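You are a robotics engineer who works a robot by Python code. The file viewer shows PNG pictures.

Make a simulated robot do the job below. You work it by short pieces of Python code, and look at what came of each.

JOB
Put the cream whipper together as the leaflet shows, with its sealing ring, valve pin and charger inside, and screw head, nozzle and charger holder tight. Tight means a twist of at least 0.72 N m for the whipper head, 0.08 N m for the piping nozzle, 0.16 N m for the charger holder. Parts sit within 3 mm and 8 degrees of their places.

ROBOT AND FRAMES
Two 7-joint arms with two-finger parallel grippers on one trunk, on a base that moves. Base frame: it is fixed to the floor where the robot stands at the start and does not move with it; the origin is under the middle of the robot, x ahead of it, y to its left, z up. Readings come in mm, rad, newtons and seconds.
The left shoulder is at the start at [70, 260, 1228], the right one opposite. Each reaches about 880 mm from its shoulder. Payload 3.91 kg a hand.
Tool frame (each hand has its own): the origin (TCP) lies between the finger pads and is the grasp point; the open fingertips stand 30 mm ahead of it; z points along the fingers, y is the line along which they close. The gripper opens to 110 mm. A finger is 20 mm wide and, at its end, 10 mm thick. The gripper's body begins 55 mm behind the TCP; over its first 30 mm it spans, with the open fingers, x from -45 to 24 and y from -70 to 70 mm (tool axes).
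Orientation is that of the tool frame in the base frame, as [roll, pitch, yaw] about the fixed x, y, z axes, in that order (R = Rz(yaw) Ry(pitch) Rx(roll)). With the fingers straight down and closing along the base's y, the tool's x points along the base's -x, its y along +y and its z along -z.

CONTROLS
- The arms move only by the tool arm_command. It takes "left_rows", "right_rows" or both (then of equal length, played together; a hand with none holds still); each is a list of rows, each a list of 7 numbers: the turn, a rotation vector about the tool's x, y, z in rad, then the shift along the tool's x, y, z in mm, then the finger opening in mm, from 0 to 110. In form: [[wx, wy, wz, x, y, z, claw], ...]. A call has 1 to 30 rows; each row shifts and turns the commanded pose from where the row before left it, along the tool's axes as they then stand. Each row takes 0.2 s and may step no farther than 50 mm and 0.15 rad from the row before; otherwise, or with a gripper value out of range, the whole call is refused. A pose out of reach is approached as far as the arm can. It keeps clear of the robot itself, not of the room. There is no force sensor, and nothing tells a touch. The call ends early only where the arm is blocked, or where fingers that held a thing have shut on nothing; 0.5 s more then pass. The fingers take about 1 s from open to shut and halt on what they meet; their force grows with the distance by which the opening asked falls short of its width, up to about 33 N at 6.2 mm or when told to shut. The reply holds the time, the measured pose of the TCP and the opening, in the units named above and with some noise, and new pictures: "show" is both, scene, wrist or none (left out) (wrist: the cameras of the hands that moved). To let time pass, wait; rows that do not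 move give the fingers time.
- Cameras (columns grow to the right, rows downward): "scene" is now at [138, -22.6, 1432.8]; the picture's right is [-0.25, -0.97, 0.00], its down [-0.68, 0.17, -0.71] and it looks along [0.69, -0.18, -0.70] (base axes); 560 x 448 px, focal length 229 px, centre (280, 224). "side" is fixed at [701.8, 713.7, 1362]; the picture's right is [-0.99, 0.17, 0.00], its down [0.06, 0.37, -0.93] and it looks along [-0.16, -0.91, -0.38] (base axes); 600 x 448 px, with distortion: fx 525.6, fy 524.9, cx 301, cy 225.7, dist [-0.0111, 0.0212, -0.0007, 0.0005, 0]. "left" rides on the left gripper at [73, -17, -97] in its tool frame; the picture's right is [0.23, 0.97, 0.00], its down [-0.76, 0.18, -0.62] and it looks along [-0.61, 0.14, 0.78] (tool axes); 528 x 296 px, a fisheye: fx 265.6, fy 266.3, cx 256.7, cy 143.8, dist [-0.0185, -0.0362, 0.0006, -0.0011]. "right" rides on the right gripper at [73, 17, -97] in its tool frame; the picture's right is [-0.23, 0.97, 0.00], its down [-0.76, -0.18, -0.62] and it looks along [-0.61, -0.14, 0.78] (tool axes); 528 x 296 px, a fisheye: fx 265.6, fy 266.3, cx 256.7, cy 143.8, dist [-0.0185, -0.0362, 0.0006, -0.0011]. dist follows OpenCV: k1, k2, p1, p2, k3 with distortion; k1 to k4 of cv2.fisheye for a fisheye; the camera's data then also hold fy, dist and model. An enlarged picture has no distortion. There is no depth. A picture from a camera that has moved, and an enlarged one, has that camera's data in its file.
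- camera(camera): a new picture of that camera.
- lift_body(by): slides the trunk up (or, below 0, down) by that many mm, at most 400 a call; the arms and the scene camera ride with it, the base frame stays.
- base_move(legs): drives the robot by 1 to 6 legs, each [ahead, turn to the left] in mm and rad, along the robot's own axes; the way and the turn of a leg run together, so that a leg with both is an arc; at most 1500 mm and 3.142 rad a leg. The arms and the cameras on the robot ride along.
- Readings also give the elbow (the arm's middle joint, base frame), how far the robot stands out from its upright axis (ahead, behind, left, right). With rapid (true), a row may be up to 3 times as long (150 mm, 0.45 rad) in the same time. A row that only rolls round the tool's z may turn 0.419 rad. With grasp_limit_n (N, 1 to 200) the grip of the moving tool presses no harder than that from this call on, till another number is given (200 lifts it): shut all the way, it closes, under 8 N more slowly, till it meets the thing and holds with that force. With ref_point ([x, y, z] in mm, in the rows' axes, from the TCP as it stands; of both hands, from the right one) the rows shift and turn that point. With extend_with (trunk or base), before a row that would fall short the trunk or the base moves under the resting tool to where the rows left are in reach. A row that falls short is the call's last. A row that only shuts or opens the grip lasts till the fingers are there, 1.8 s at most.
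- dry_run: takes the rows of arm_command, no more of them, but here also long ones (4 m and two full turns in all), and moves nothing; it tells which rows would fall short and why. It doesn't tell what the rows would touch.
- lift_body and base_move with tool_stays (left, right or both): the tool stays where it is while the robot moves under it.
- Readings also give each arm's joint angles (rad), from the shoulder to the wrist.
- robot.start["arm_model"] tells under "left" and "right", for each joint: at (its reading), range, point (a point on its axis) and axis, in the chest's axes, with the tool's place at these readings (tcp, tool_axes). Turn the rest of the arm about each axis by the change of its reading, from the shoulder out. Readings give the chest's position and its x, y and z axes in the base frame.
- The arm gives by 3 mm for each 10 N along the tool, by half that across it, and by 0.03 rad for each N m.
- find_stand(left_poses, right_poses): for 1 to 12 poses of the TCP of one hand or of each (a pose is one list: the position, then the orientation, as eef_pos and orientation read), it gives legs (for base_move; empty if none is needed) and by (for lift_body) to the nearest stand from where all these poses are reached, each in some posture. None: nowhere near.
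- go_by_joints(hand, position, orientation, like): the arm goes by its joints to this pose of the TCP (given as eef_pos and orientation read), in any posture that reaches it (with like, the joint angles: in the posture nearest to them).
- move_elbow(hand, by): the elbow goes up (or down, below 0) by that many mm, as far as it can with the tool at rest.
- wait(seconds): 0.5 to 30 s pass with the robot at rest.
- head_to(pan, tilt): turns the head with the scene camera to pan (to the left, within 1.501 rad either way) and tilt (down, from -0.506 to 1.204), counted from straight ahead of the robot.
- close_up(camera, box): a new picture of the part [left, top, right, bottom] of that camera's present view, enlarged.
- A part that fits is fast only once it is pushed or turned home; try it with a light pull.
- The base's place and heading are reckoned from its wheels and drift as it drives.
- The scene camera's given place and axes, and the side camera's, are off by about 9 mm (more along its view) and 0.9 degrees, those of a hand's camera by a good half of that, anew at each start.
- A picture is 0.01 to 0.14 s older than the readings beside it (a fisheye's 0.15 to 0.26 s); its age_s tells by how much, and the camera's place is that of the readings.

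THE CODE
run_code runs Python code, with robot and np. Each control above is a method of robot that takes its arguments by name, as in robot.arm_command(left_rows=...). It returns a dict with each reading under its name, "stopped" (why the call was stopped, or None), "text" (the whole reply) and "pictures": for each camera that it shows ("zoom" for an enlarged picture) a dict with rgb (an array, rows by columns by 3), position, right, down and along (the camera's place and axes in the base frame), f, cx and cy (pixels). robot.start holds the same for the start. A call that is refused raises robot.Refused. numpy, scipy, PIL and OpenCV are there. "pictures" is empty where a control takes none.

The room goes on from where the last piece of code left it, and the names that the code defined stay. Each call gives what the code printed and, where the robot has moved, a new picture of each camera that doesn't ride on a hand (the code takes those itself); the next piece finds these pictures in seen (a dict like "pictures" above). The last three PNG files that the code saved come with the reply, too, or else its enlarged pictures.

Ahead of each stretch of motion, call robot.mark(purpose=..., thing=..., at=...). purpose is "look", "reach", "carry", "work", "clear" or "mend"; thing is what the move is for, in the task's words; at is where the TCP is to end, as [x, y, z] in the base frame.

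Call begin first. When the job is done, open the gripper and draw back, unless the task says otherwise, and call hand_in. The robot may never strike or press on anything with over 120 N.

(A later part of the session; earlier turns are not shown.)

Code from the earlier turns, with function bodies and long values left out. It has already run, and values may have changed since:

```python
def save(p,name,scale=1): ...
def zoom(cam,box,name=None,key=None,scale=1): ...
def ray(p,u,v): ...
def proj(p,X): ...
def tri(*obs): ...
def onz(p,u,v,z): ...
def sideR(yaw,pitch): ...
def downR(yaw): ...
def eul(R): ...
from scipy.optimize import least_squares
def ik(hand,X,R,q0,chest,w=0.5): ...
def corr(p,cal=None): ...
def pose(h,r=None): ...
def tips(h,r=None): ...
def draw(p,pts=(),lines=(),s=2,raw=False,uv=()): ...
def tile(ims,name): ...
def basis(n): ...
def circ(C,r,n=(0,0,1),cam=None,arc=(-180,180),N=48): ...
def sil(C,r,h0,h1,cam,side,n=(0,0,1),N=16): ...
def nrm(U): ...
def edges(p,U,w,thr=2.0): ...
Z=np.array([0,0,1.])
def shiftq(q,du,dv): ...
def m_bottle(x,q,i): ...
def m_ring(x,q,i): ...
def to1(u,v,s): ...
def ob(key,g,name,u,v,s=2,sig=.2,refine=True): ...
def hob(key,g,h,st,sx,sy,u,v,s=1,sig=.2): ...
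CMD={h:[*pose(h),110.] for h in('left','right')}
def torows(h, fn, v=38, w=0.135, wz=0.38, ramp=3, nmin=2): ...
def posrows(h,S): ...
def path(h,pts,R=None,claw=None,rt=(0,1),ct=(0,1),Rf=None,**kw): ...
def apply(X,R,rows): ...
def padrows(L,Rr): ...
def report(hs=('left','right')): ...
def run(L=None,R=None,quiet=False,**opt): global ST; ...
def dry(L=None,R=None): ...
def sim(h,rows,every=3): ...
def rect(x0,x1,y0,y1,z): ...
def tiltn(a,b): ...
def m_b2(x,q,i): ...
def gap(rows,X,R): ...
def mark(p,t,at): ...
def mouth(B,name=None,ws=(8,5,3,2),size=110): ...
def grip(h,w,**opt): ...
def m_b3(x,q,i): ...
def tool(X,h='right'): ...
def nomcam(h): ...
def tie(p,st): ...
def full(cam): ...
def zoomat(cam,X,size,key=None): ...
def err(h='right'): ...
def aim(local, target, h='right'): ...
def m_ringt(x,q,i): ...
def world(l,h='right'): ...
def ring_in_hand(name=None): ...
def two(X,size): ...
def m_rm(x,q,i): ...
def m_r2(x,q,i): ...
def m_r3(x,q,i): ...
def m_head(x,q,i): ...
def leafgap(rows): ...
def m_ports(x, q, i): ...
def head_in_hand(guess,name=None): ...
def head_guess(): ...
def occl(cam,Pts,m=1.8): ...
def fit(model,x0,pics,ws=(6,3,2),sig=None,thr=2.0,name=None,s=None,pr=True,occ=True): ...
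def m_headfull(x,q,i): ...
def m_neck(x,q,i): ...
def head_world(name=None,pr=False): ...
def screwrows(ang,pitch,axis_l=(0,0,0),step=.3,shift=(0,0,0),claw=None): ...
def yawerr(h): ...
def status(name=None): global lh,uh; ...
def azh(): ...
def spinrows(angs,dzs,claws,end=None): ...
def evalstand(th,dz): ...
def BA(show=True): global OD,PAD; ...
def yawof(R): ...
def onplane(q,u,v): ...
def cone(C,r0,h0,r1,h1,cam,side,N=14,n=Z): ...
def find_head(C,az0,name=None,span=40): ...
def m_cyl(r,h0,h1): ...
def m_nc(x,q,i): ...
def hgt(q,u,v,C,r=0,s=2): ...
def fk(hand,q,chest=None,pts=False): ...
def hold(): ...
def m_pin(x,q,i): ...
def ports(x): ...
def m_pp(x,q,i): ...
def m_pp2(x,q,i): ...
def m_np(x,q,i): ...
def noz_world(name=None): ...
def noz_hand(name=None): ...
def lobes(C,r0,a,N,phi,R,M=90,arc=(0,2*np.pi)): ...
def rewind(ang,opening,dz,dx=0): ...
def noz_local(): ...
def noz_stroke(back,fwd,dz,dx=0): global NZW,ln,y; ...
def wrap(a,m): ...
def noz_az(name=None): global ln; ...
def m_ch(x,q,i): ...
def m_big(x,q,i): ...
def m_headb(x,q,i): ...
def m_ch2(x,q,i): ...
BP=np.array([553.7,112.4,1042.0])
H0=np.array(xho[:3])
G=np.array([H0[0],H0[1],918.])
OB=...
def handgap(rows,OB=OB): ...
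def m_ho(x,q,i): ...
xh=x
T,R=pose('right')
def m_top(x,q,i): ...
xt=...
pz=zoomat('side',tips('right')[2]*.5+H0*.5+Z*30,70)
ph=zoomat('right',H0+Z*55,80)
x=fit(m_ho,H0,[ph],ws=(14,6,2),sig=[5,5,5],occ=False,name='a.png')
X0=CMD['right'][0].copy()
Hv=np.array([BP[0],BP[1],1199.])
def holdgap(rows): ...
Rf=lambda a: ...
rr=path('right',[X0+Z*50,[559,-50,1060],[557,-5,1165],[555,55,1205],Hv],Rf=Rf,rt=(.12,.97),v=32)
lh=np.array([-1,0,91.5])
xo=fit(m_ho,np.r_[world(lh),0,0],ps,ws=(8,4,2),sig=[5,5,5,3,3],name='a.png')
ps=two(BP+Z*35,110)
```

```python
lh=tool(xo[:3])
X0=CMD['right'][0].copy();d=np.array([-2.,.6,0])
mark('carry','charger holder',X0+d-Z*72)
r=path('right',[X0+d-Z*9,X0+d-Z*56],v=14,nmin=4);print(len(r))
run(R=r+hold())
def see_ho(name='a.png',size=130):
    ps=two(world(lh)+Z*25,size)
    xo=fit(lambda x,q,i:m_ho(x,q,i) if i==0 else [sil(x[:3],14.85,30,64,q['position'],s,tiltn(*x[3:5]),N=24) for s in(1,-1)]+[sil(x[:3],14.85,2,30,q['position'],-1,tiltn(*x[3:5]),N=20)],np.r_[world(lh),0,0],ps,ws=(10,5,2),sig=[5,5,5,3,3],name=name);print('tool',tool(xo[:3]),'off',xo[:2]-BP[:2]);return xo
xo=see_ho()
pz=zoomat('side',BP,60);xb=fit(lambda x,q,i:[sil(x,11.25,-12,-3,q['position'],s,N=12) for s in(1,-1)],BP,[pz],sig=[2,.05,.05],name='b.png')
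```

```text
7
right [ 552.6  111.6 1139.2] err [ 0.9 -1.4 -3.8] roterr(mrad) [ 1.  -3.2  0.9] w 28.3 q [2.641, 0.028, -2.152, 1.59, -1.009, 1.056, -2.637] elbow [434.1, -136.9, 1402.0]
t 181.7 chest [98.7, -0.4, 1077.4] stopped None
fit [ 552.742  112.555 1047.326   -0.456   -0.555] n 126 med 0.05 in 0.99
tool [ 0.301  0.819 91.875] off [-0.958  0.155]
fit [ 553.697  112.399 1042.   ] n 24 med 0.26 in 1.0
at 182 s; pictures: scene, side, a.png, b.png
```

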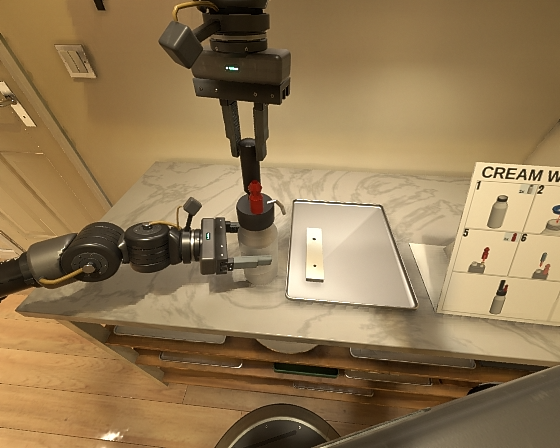

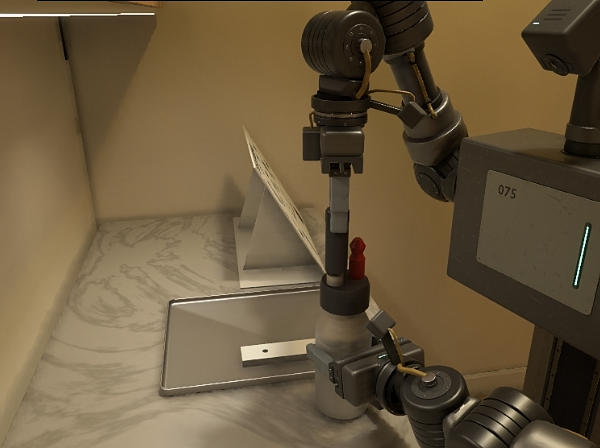

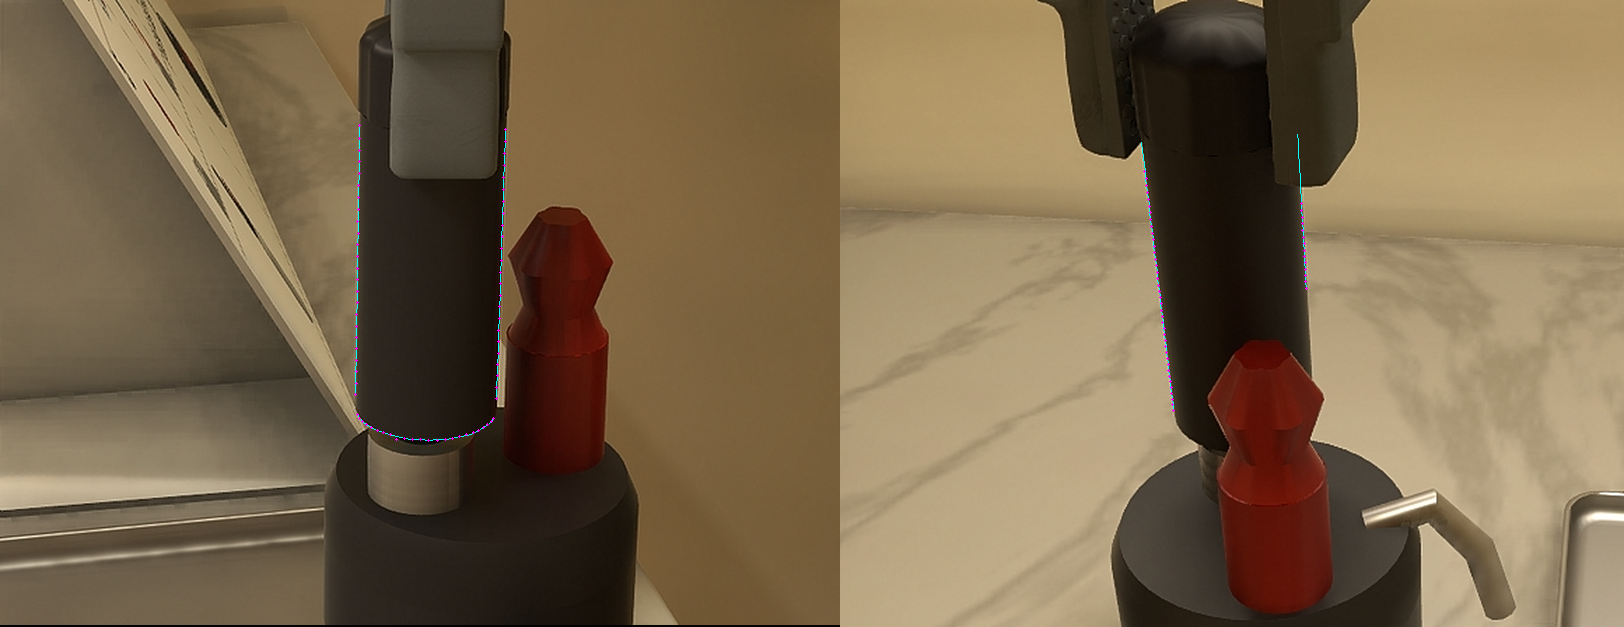

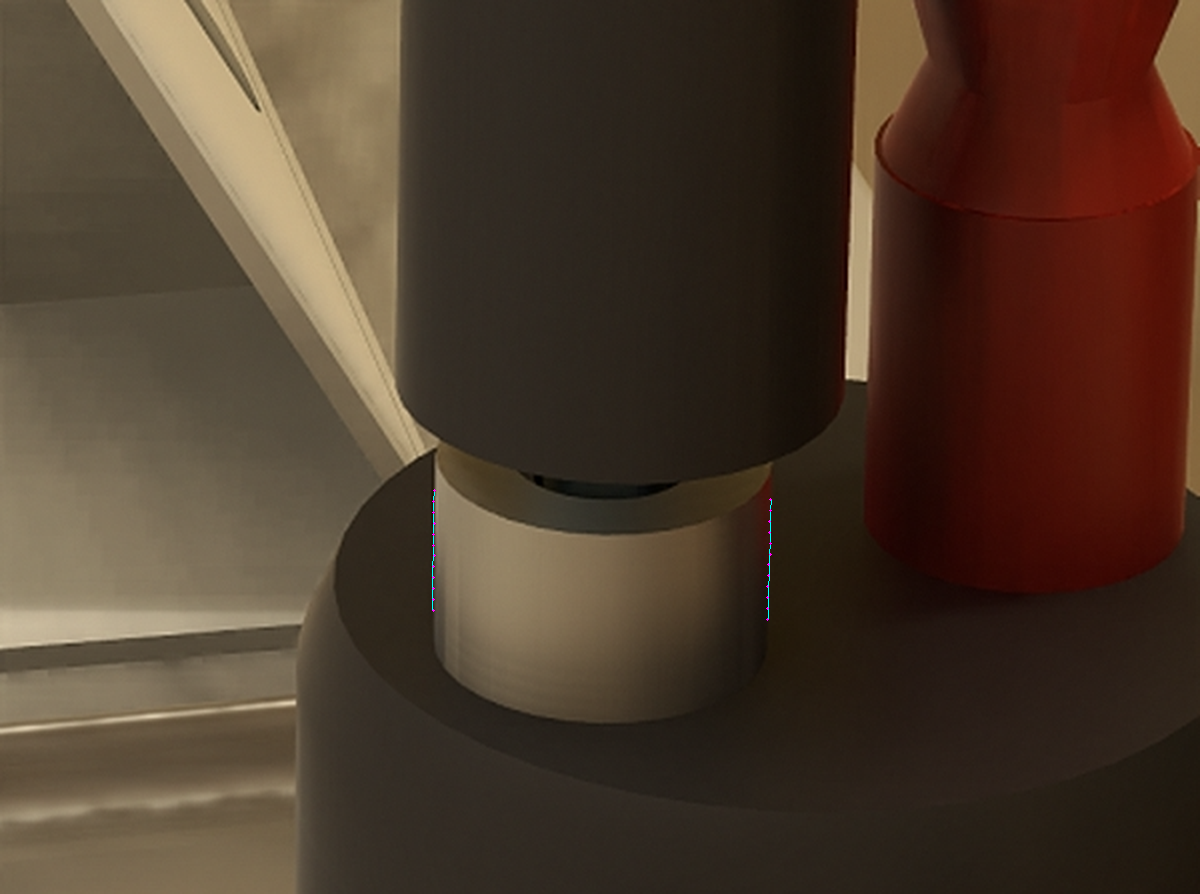

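```python
lh=tool(xo[:3])
X0=CMD['right'][0].copy();d=np.array([1.,-.05,0])
r=path('right',[X0+d-Z*3.5,X0+d-Z*15],v=6,nmin=4);print(len(r))
run(R=r+hold())
xo=see_ho()
pz=zoomat('side',BP,60);draw(pz).save('b.png')
```

```text
5
right [ 551.9  113.5 1127.8] err [-0.8   0.55 -0.2 ] roterr(mrad) [ 0.7 -5.2  2.9] w 28.3 q [2.62, 0.035, -2.143, 1.613, -1.0, 1.023, -2.616] elbow [441.3, -135.6, 1395.6]
t 183.0 chest [99.1, 0.1, 1076.3] stopped None
fit [ 553.644  112.509 1035.829   -0.252   -0.02 ] n 120 med 0.07 in 0.99
tool [-1.428 -0.825 91.978] off [-0.056  0.109]
at 183 s; pictures: scene, side, a.png, b.png
```

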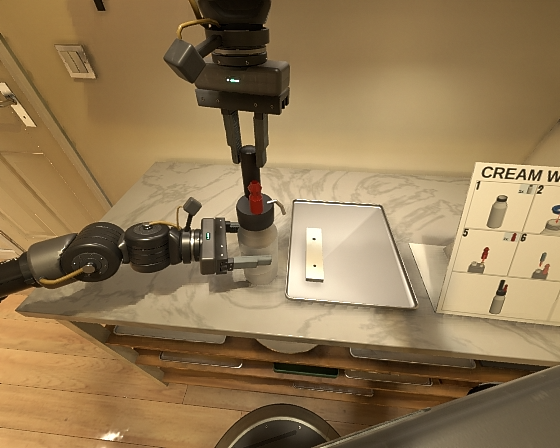

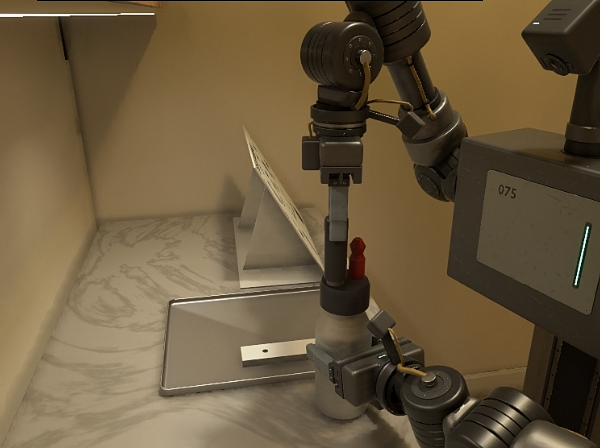

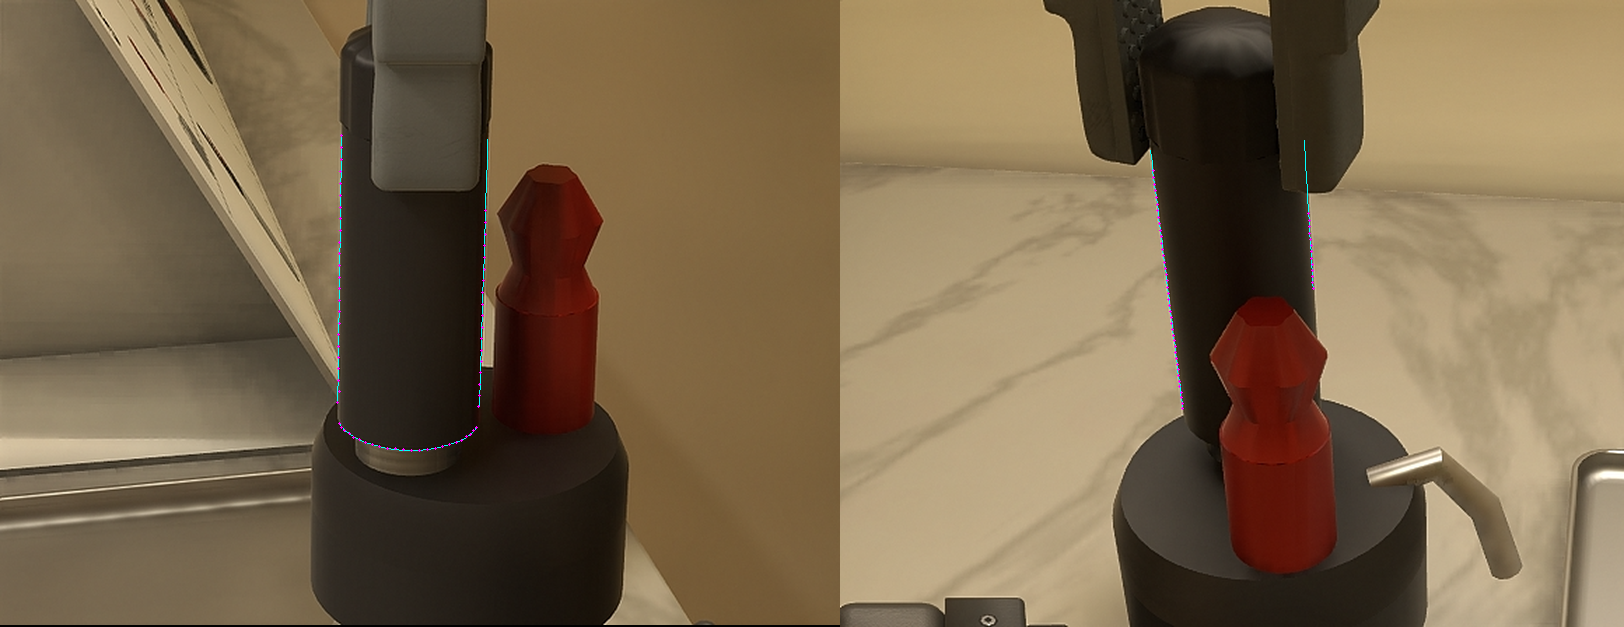

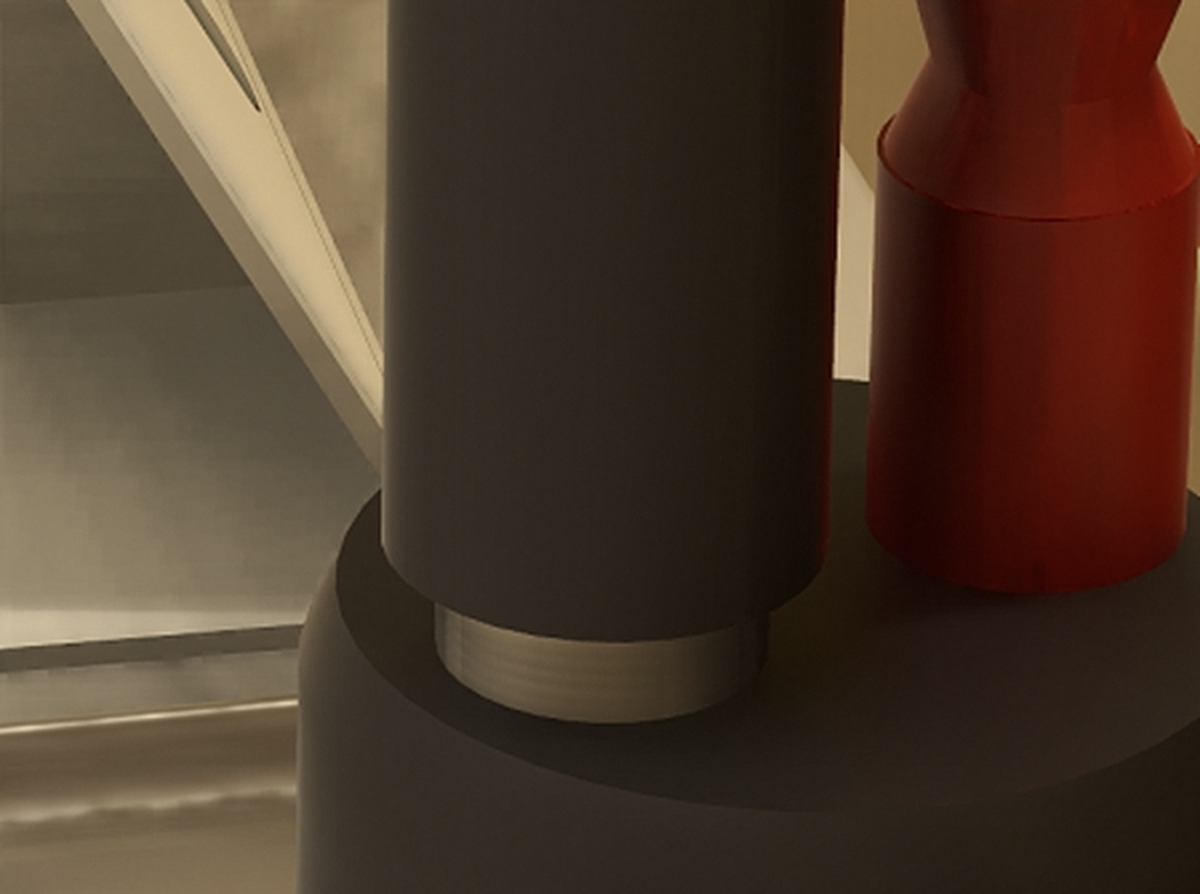

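```python
lh=np.array([-1.,0,92.])
def ho_az(name=None):
    T,R=pose('right');p=zoomat('right',world(lh)+Z*62,62)
    x=fit(lambda x,q,i:[sil(x,14.85,35,64,q['position'],s,N=24) for s in(1,-1)],world(lh),[p],ws=(14,6,2),sig=[1,3,.1],occ=False,pr=False)
    C=x+Z*82.3;q=corr(p);arc=(np.radians(110),np.radians(275))
    y=fit(lambda y,q,i:[lobes(C+shiftq(q,y[0],y[1]),14.5,0,12,0,R,M=90,arc=arc)],[0,0],[p],ws=(24,12,8),pr=False,occ=False,thr=1);C=C+shiftq(q,*y)
    L=lobes(C,14.5,0,12,0,R,140,arc);E,N,ok=edges(p,proj(q,L),8,1);Pq=np.array([R.T@(onz(q,*e,C[2])-C) for e in E[ok]])
    t=np.arctan2(Pq[:,1],Pq[:,0]);r=np.hypot(Pq[:,0],Pq[:,1])
    A=np.stack([t*0+1,np.cos(t),np.sin(t),np.cos(12*t),np.sin(12*t)],1);c=least_squares(lambda c:A@c-r,[14.5,0,0,0,0],loss='cauchy',f_scale=.1).x
    phi=np.arctan2(c[4],c[3])/12
    im=draw(p,lines=[lobes(C+R@[c[1],c[2],0],c[0],np.hypot(c[3],c[4]),12,phi,R,140,arc)],s=1.4)
    if name:im.save(name)
    print('cap in tool',tool(C),'lobe az',round(np.degrees(phi),1),'amp',round(np.hypot(c[3],c[4]),2),'n',ok.sum());return im
i0=ho_az()
mark('work','charger holder',CMD['right'][0]-Z*8)
r=screwrows(5.4,2.0,axis_l=(-1,0),step=.35,shift=(0,0,.8));print(len(r))
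run(R=r+hold());print('yawerr',yawerr('right'))
i1=ho_az();tile([i0,i1],'b.png');xo=see_ho();report(['left'])
```

```text
cap in tool [-1.579 -0.247  9.857] lobe az -2.8 amp 0.32 n 140
16
right [ 552.1  111.7 1127. ] err [-0.826 -0.426 -0.081] roterr(mrad) [ 2.  -6.2  4.9] w 28.3 q [2.513, 0.072, -1.96, 1.578, -1.269, 0.93, 2.674] elbow [474.2, -139.1, 1377.9]
t 186.8 chest [99.0, 0.3, 1076.5] stopped None
yawerr 4.932476060752247
cap in tool [-1.746 -0.304  9.722] lobe az -3.0 amp 0.34 n 138
fit [ 553.509  112.883 1034.203   -0.258    0.051] n 119 med 0.19 in 0.97
tool [-1.283  0.213 92.806] off [-0.191  0.483]
left [535.3 115.5 923.2] err [-0.604 -1.458  0.705] roterr(mrad) [-7.5  1.5 -3.2] w 78.9 q [1.283, 0.592, -1.531, 2.03, -0.223, 0.11, -1.869] elbow [310.9, 552.8, 982.0]
t 186.8 chest [99.0, 0.3, 1076.5] stopped None
at 187 s; pictures: scene, side, b.png, a.png
```

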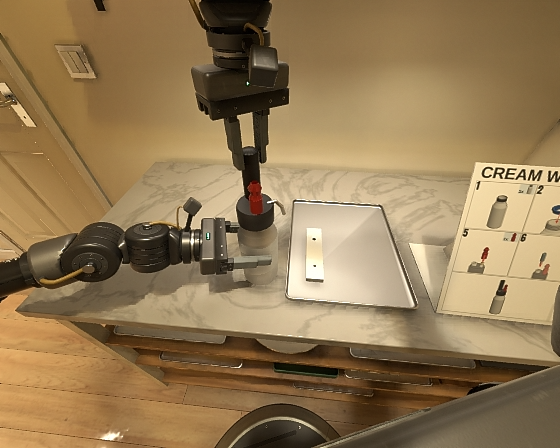

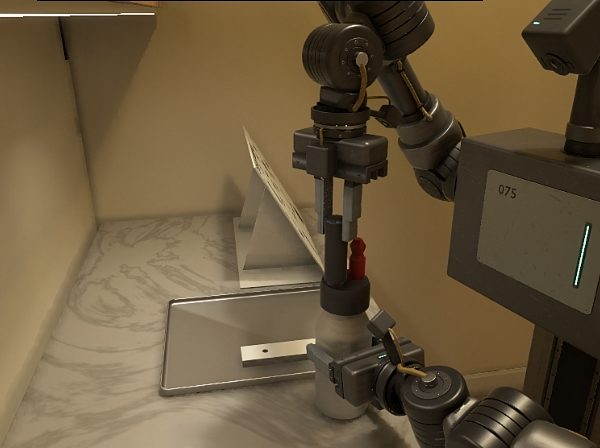

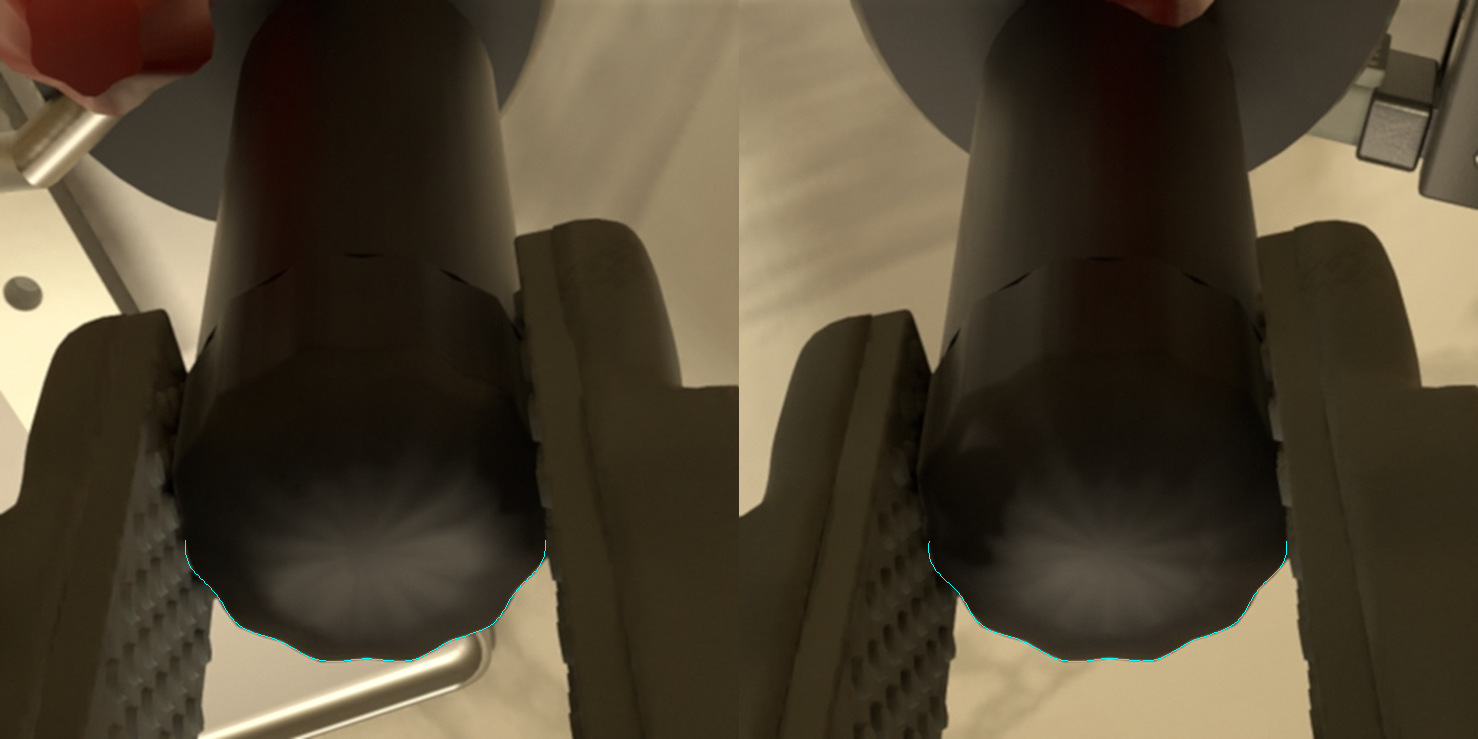

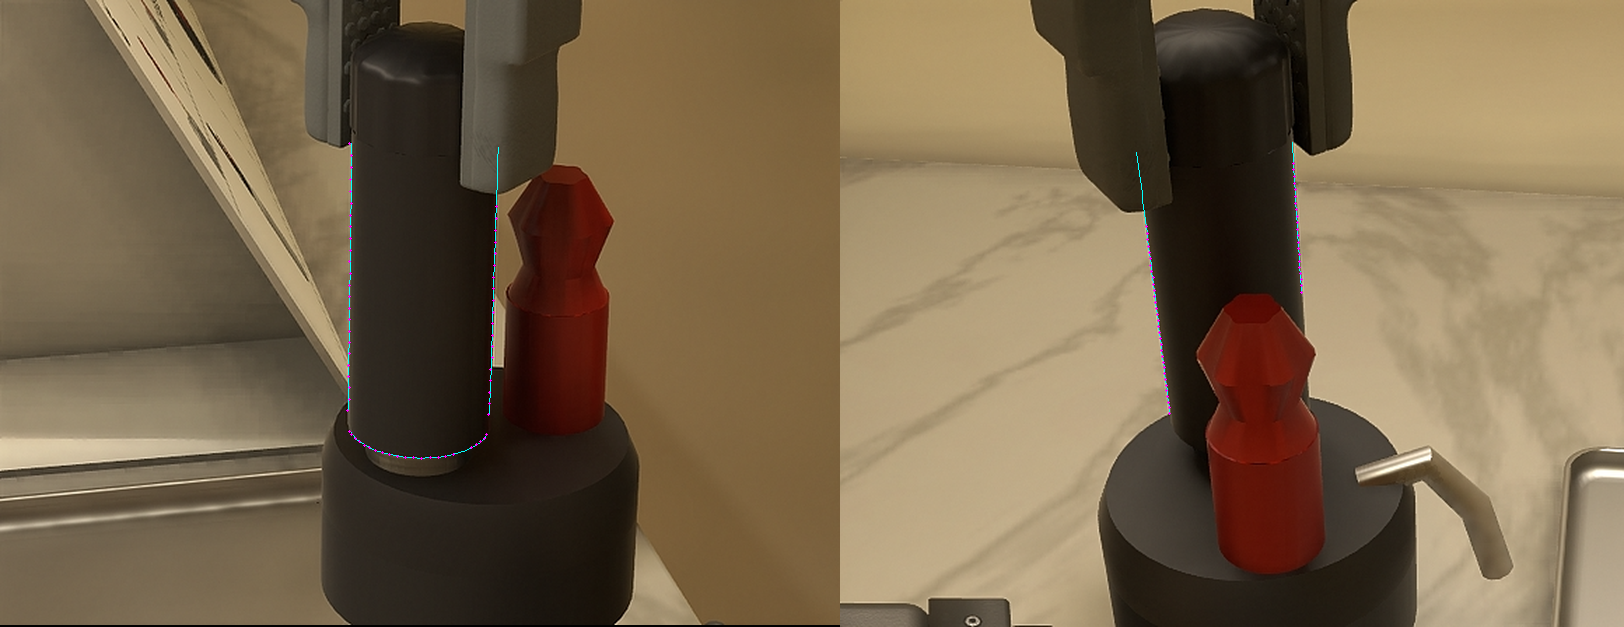

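```python
rw=rewind(5.5,42.,2.5,dx=-1.)
run(R=rw+[[0.]*6+[0.]],grasp_limit_n=20)
lh=np.array([0.,0,92.]);i0=ho_az()
r=screwrows(5.5,2.0,axis_l=(0,0),step=.37);print(len(r))
run(R=r+hold());print('yawerr',yawerr('right'))
i1=ho_az();tile([i0,i1],'b.png');xo=see_ho();report(['left'])
```

```text
right [ 555.7  111.5 1125.4] err [ 2.015 -1.276 -4.181] roterr(mrad) [ 7.4 -3.5  7. ] w 28.9 q [2.684, 0.009, -2.274, 1.651, -0.764, 1.052, -2.604] elbow [419.2, -137.0, 1410.8]
t 192.0 chest [99.4, 0.2, 1076.8] stopped None
cap in tool [-0.083 -0.32   8.971] lobe az 11.5 amp 0.33 n 140
15
right [ 553.3  110.8 1124.3] err [-0.385 -1.976 -3.53 ] roterr(mrad) [-0.7 -3.2 -3.1] w 28.9 q [2.513, 0.068, -1.97, 1.574, -1.26, 0.935, 2.679] elbow [473.1, -134.0, 1377.4]
t 195.5 chest [99.4, 0.5, 1076.5] stopped None
yawerr -3.062318310105557
cap in tool [-0.071 -0.331  9.13 ] lobe az 12.3 amp 0.34 n 140
fit [ 553.477  112.725 1032.365   -0.263   -0.076] n 119 med 0.22 in 0.96
tool [-1.2    1.589 91.933] off [-0.223  0.325]
left [535.4 115.5 923.2] err [-0.504 -1.458  0.705] roterr(mrad) [-4.4  1.8 -2.3] w 78.9 q [1.283, 0.592, -1.531, 2.032, -0.223, 0.108, -1.869] elbow [310.9, 552.8, 982.0]
t 195.5 chest [99.4, 0.5, 1076.5] stopped None
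at 195 s; pictures: scene, side, b.png, a.png
```

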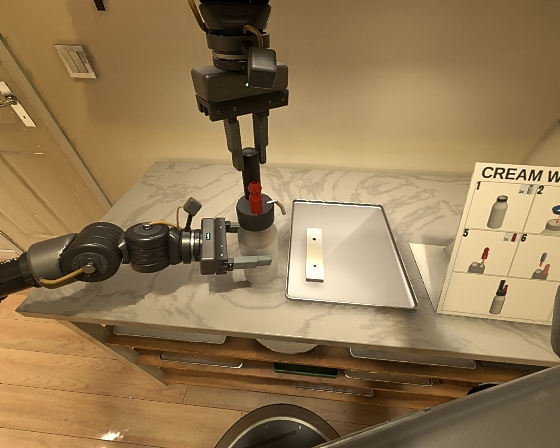

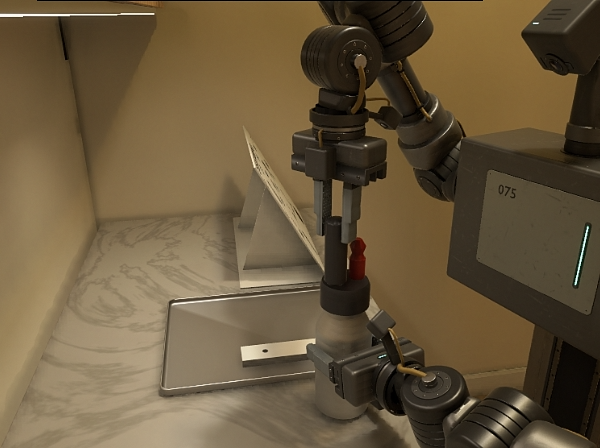

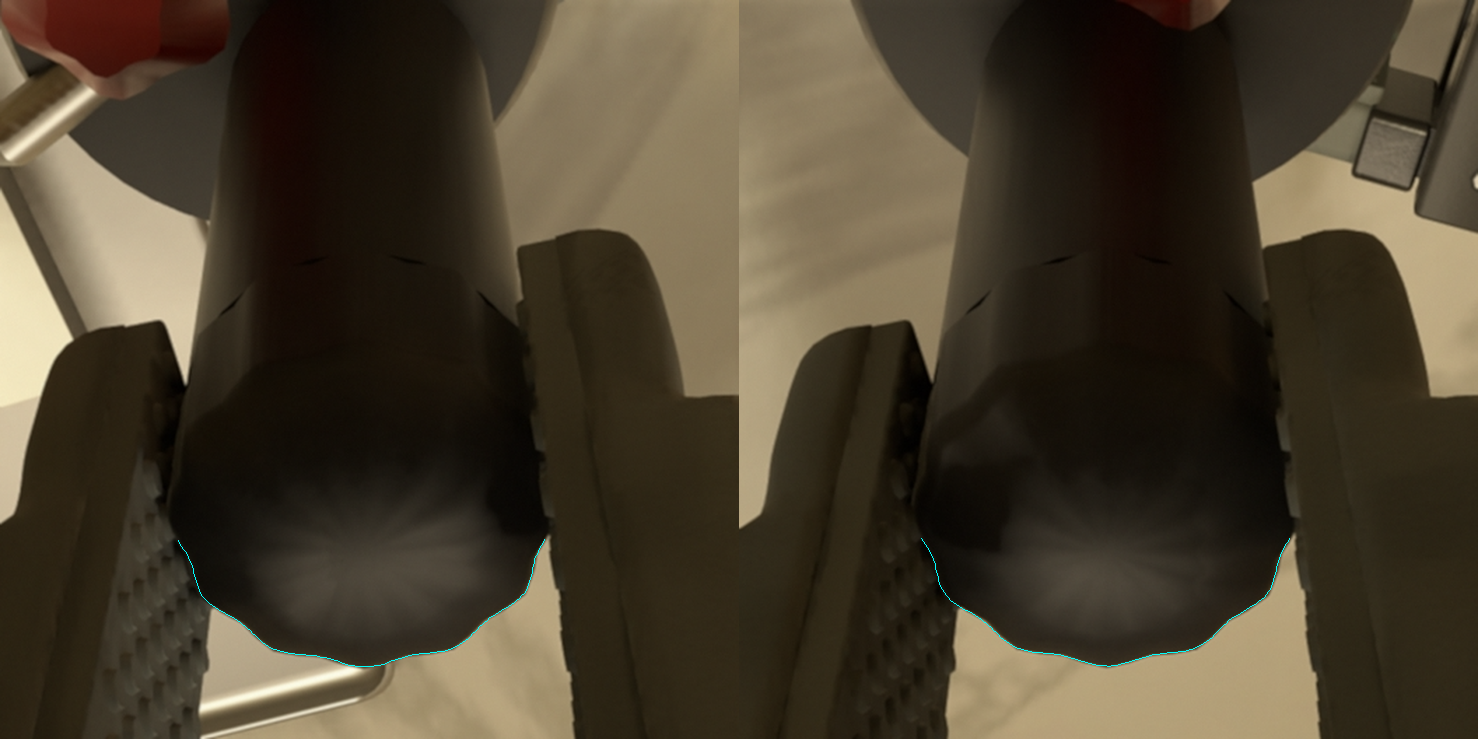

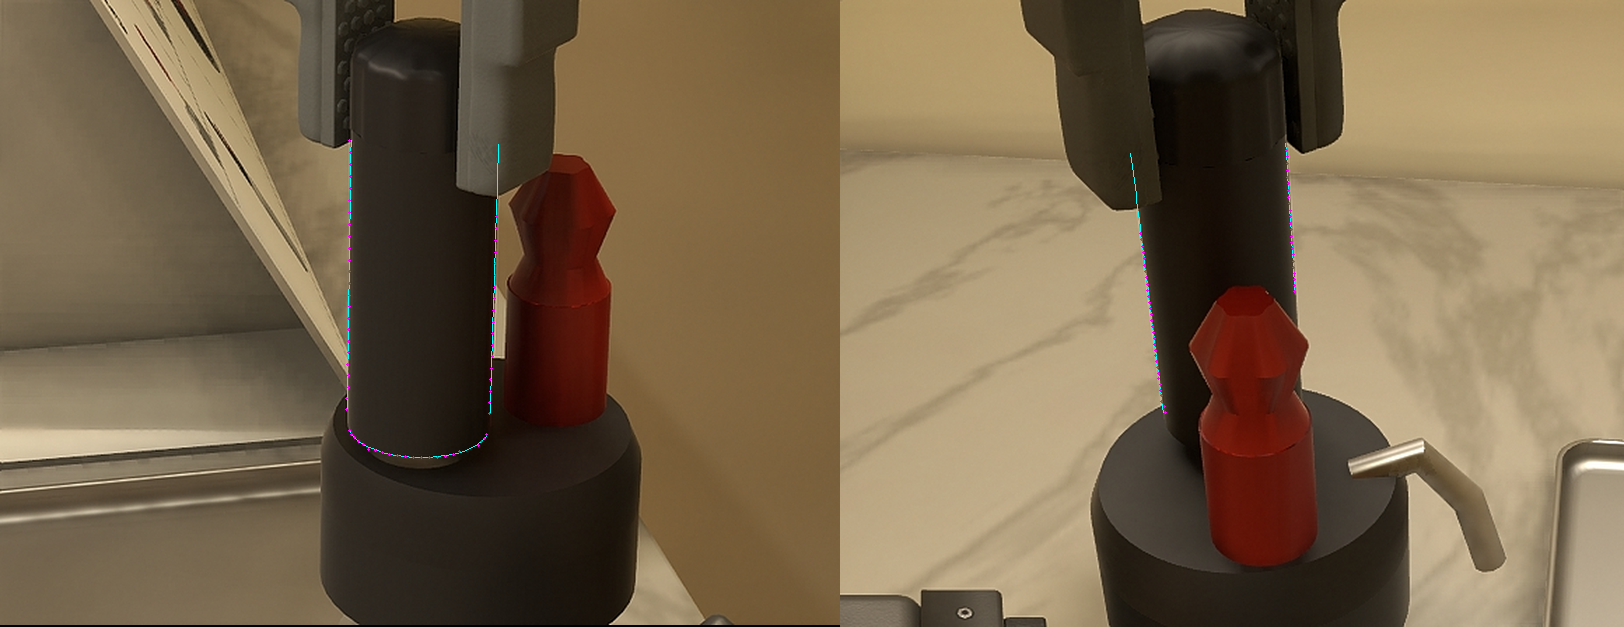

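```python
def stroke(back,fwd,N=20):
    rw=rewind(back,42.,0);del rw[1]
    run(R=rw+[[0.]*6+[0.]],grasp_limit_n=N)
    i0=ho_az();print('yawerr',yawerr('right'))
    r=screwrows(fwd,2.0,axis_l=(0,0),step=.37)
    run(R=r+hold());print('yawerr',yawerr('right'))
    i1=ho_az();tile([i0,i1],'b.png');xo=see_ho();report(['left']);return xo
xo=stroke(5.5,5.5)
```

```text
right [ 552.9  111.1 1124.3] err [-0.785 -1.676 -3.53 ] roterr(mrad) [ 5.4 -2.4  7.9] w 29.0 q [2.667, 0.019, -2.238, 1.649, -0.824, 1.042, -2.628] elbow [429.3, -137.6, 1407.5]
t 200.4 chest [99.4, 0.3, 1076.7] stopped None
cap in tool [-0.743 -0.092  9.351] lobe az -2.2 amp 0.34 n 140
yawerr 7.945840920284492
right [ 551.6  111.6 1123.5] err [-2.085 -1.176 -2.58 ] roterr(mrad) [ 2.5 -8.4  1.9] w 28.9 q [2.524, 0.068, -1.983, 1.588, -1.234, 0.937, 2.695] elbow [472.3, -137.5, 1381.3]
t 203.9 chest [99.3, 0.3, 1076.2] stopped None
yawerr 1.9258885602780809
cap in tool [-0.923 -0.222  9.499] lobe az -2.8 amp 0.33 n 140
fit [ 553.533  112.797 1030.527   -0.344    0.189] n 121 med 0.2 in 0.91
tool [-1.502 -0.02  92.988] off [-0.167  0.397]
left [535.4 115.6 923.2] err [-0.504 -1.358  0.705] roterr(mrad) [-7.5  1.5 -3.2] w 78.9 q [1.283, 0.592, -1.531, 2.032, -0.223, 0.108, -1.869] elbow [312.9, 554.6, 986.5]
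t 203.9 chest [99.3, 0.3, 1076.2] stopped None
at 204 s; pictures: scene, side, b.png, a.png
```

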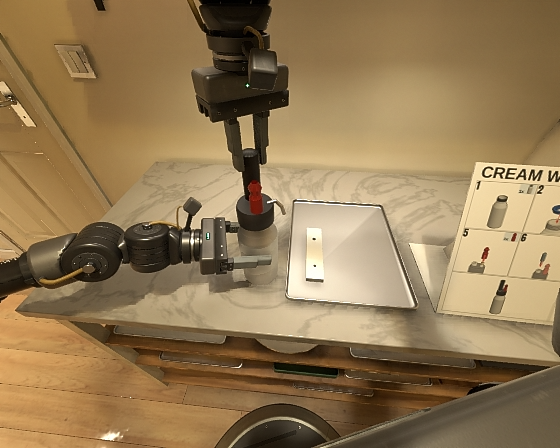

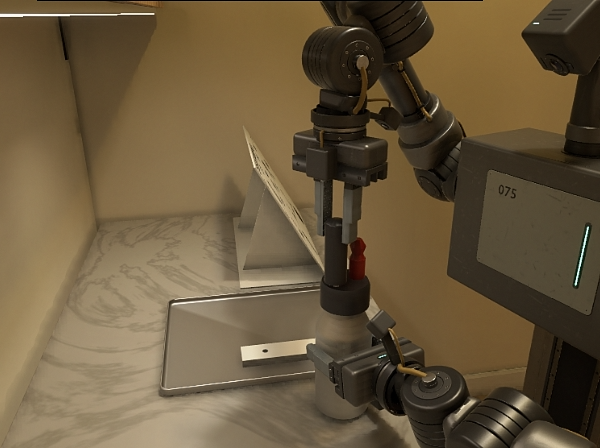

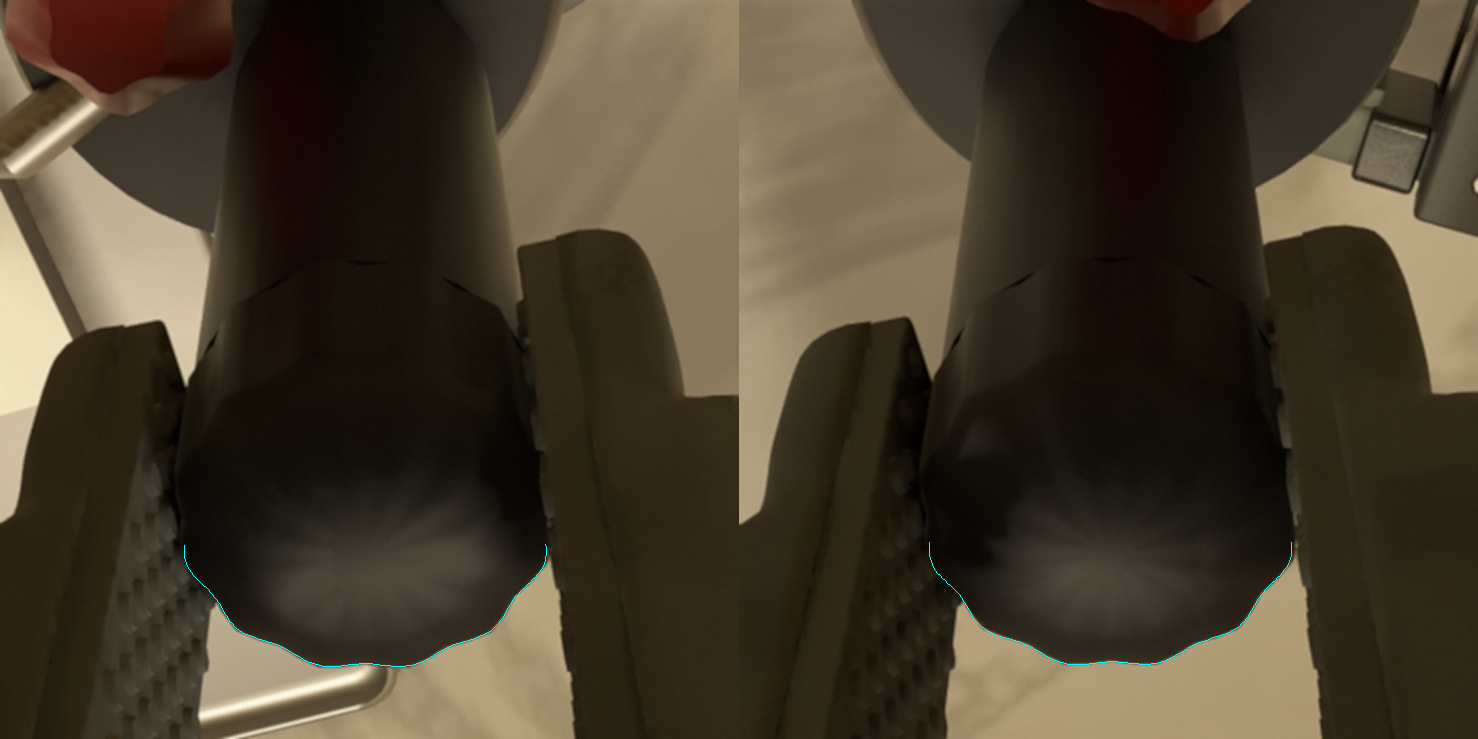

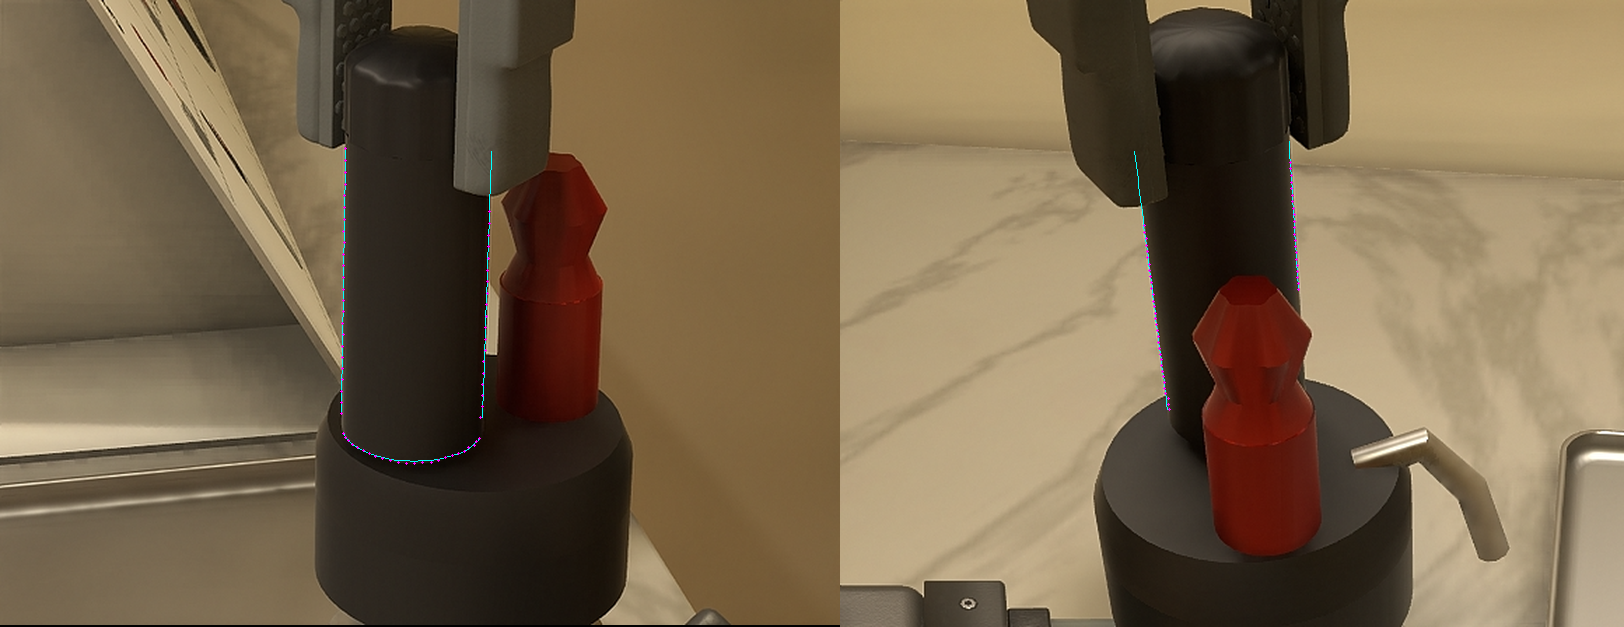

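```python
xo=stroke(5.5,5.5)
def bright(p,g=3,**kw):
    q=dict(p);q['rgb']=np.clip(p['rgb'].astype(float)*g,0,255);return draw(q,**kw)
pz4=zoomat('side',BP-Z*10,60);bright(pz4).save('c.png')
```

```text
right [ 551.9  111.7 1123.1] err [-1.785 -1.076 -2.98 ] roterr(mrad) [ 4.3 -4.3  4.9] w 28.4 q [2.677, 0.014, -2.26, 1.662, -0.778, 1.038, -2.599] elbow [423.4, -137.2, 1407.0]
t 209.0 chest [99.3, -0.2, 1076.7] stopped None
cap in tool [-0.477 -0.276  9.409] lobe az 11.9 amp 0.33 n 140
yawerr 4.9494416463077595
right [ 553.3  111.  1122.4] err [-0.385 -1.776 -1.929] roterr(mrad) [ 0.2 -1.1 -1.1] w 28.8 q [2.501, 0.073, -1.955, 1.58, -1.272, 0.922, 2.681] elbow [477.1, -139.5, 1374.1]
t 212.5 chest [99.7, -0.1, 1076.2] stopped None
yawerr -1.0600245977618616
cap in tool [-0.557 -0.319  9.664] lobe az 11.5 amp 0.34 n 140
fit [ 553.851  112.553 1028.759   -0.166    0.052] n 124 med 0.2 in 0.91
tool [-1.334  0.878 93.641] off [0.151 0.153]
left [535.7 115.5 923.2] err [-0.204 -1.458  0.705] roterr(mrad) [-6.9  3.  -3.1] w 79.2 q [1.283, 0.592, -1.531, 2.032, -0.223, 0.108, -1.869] elbow [311.1, 550.0, 983.0]
t 212.5 chest [99.7, -0.1, 1076.2] stopped None
at 212 s; pictures: scene, side, b.png, a.png, c.png
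```

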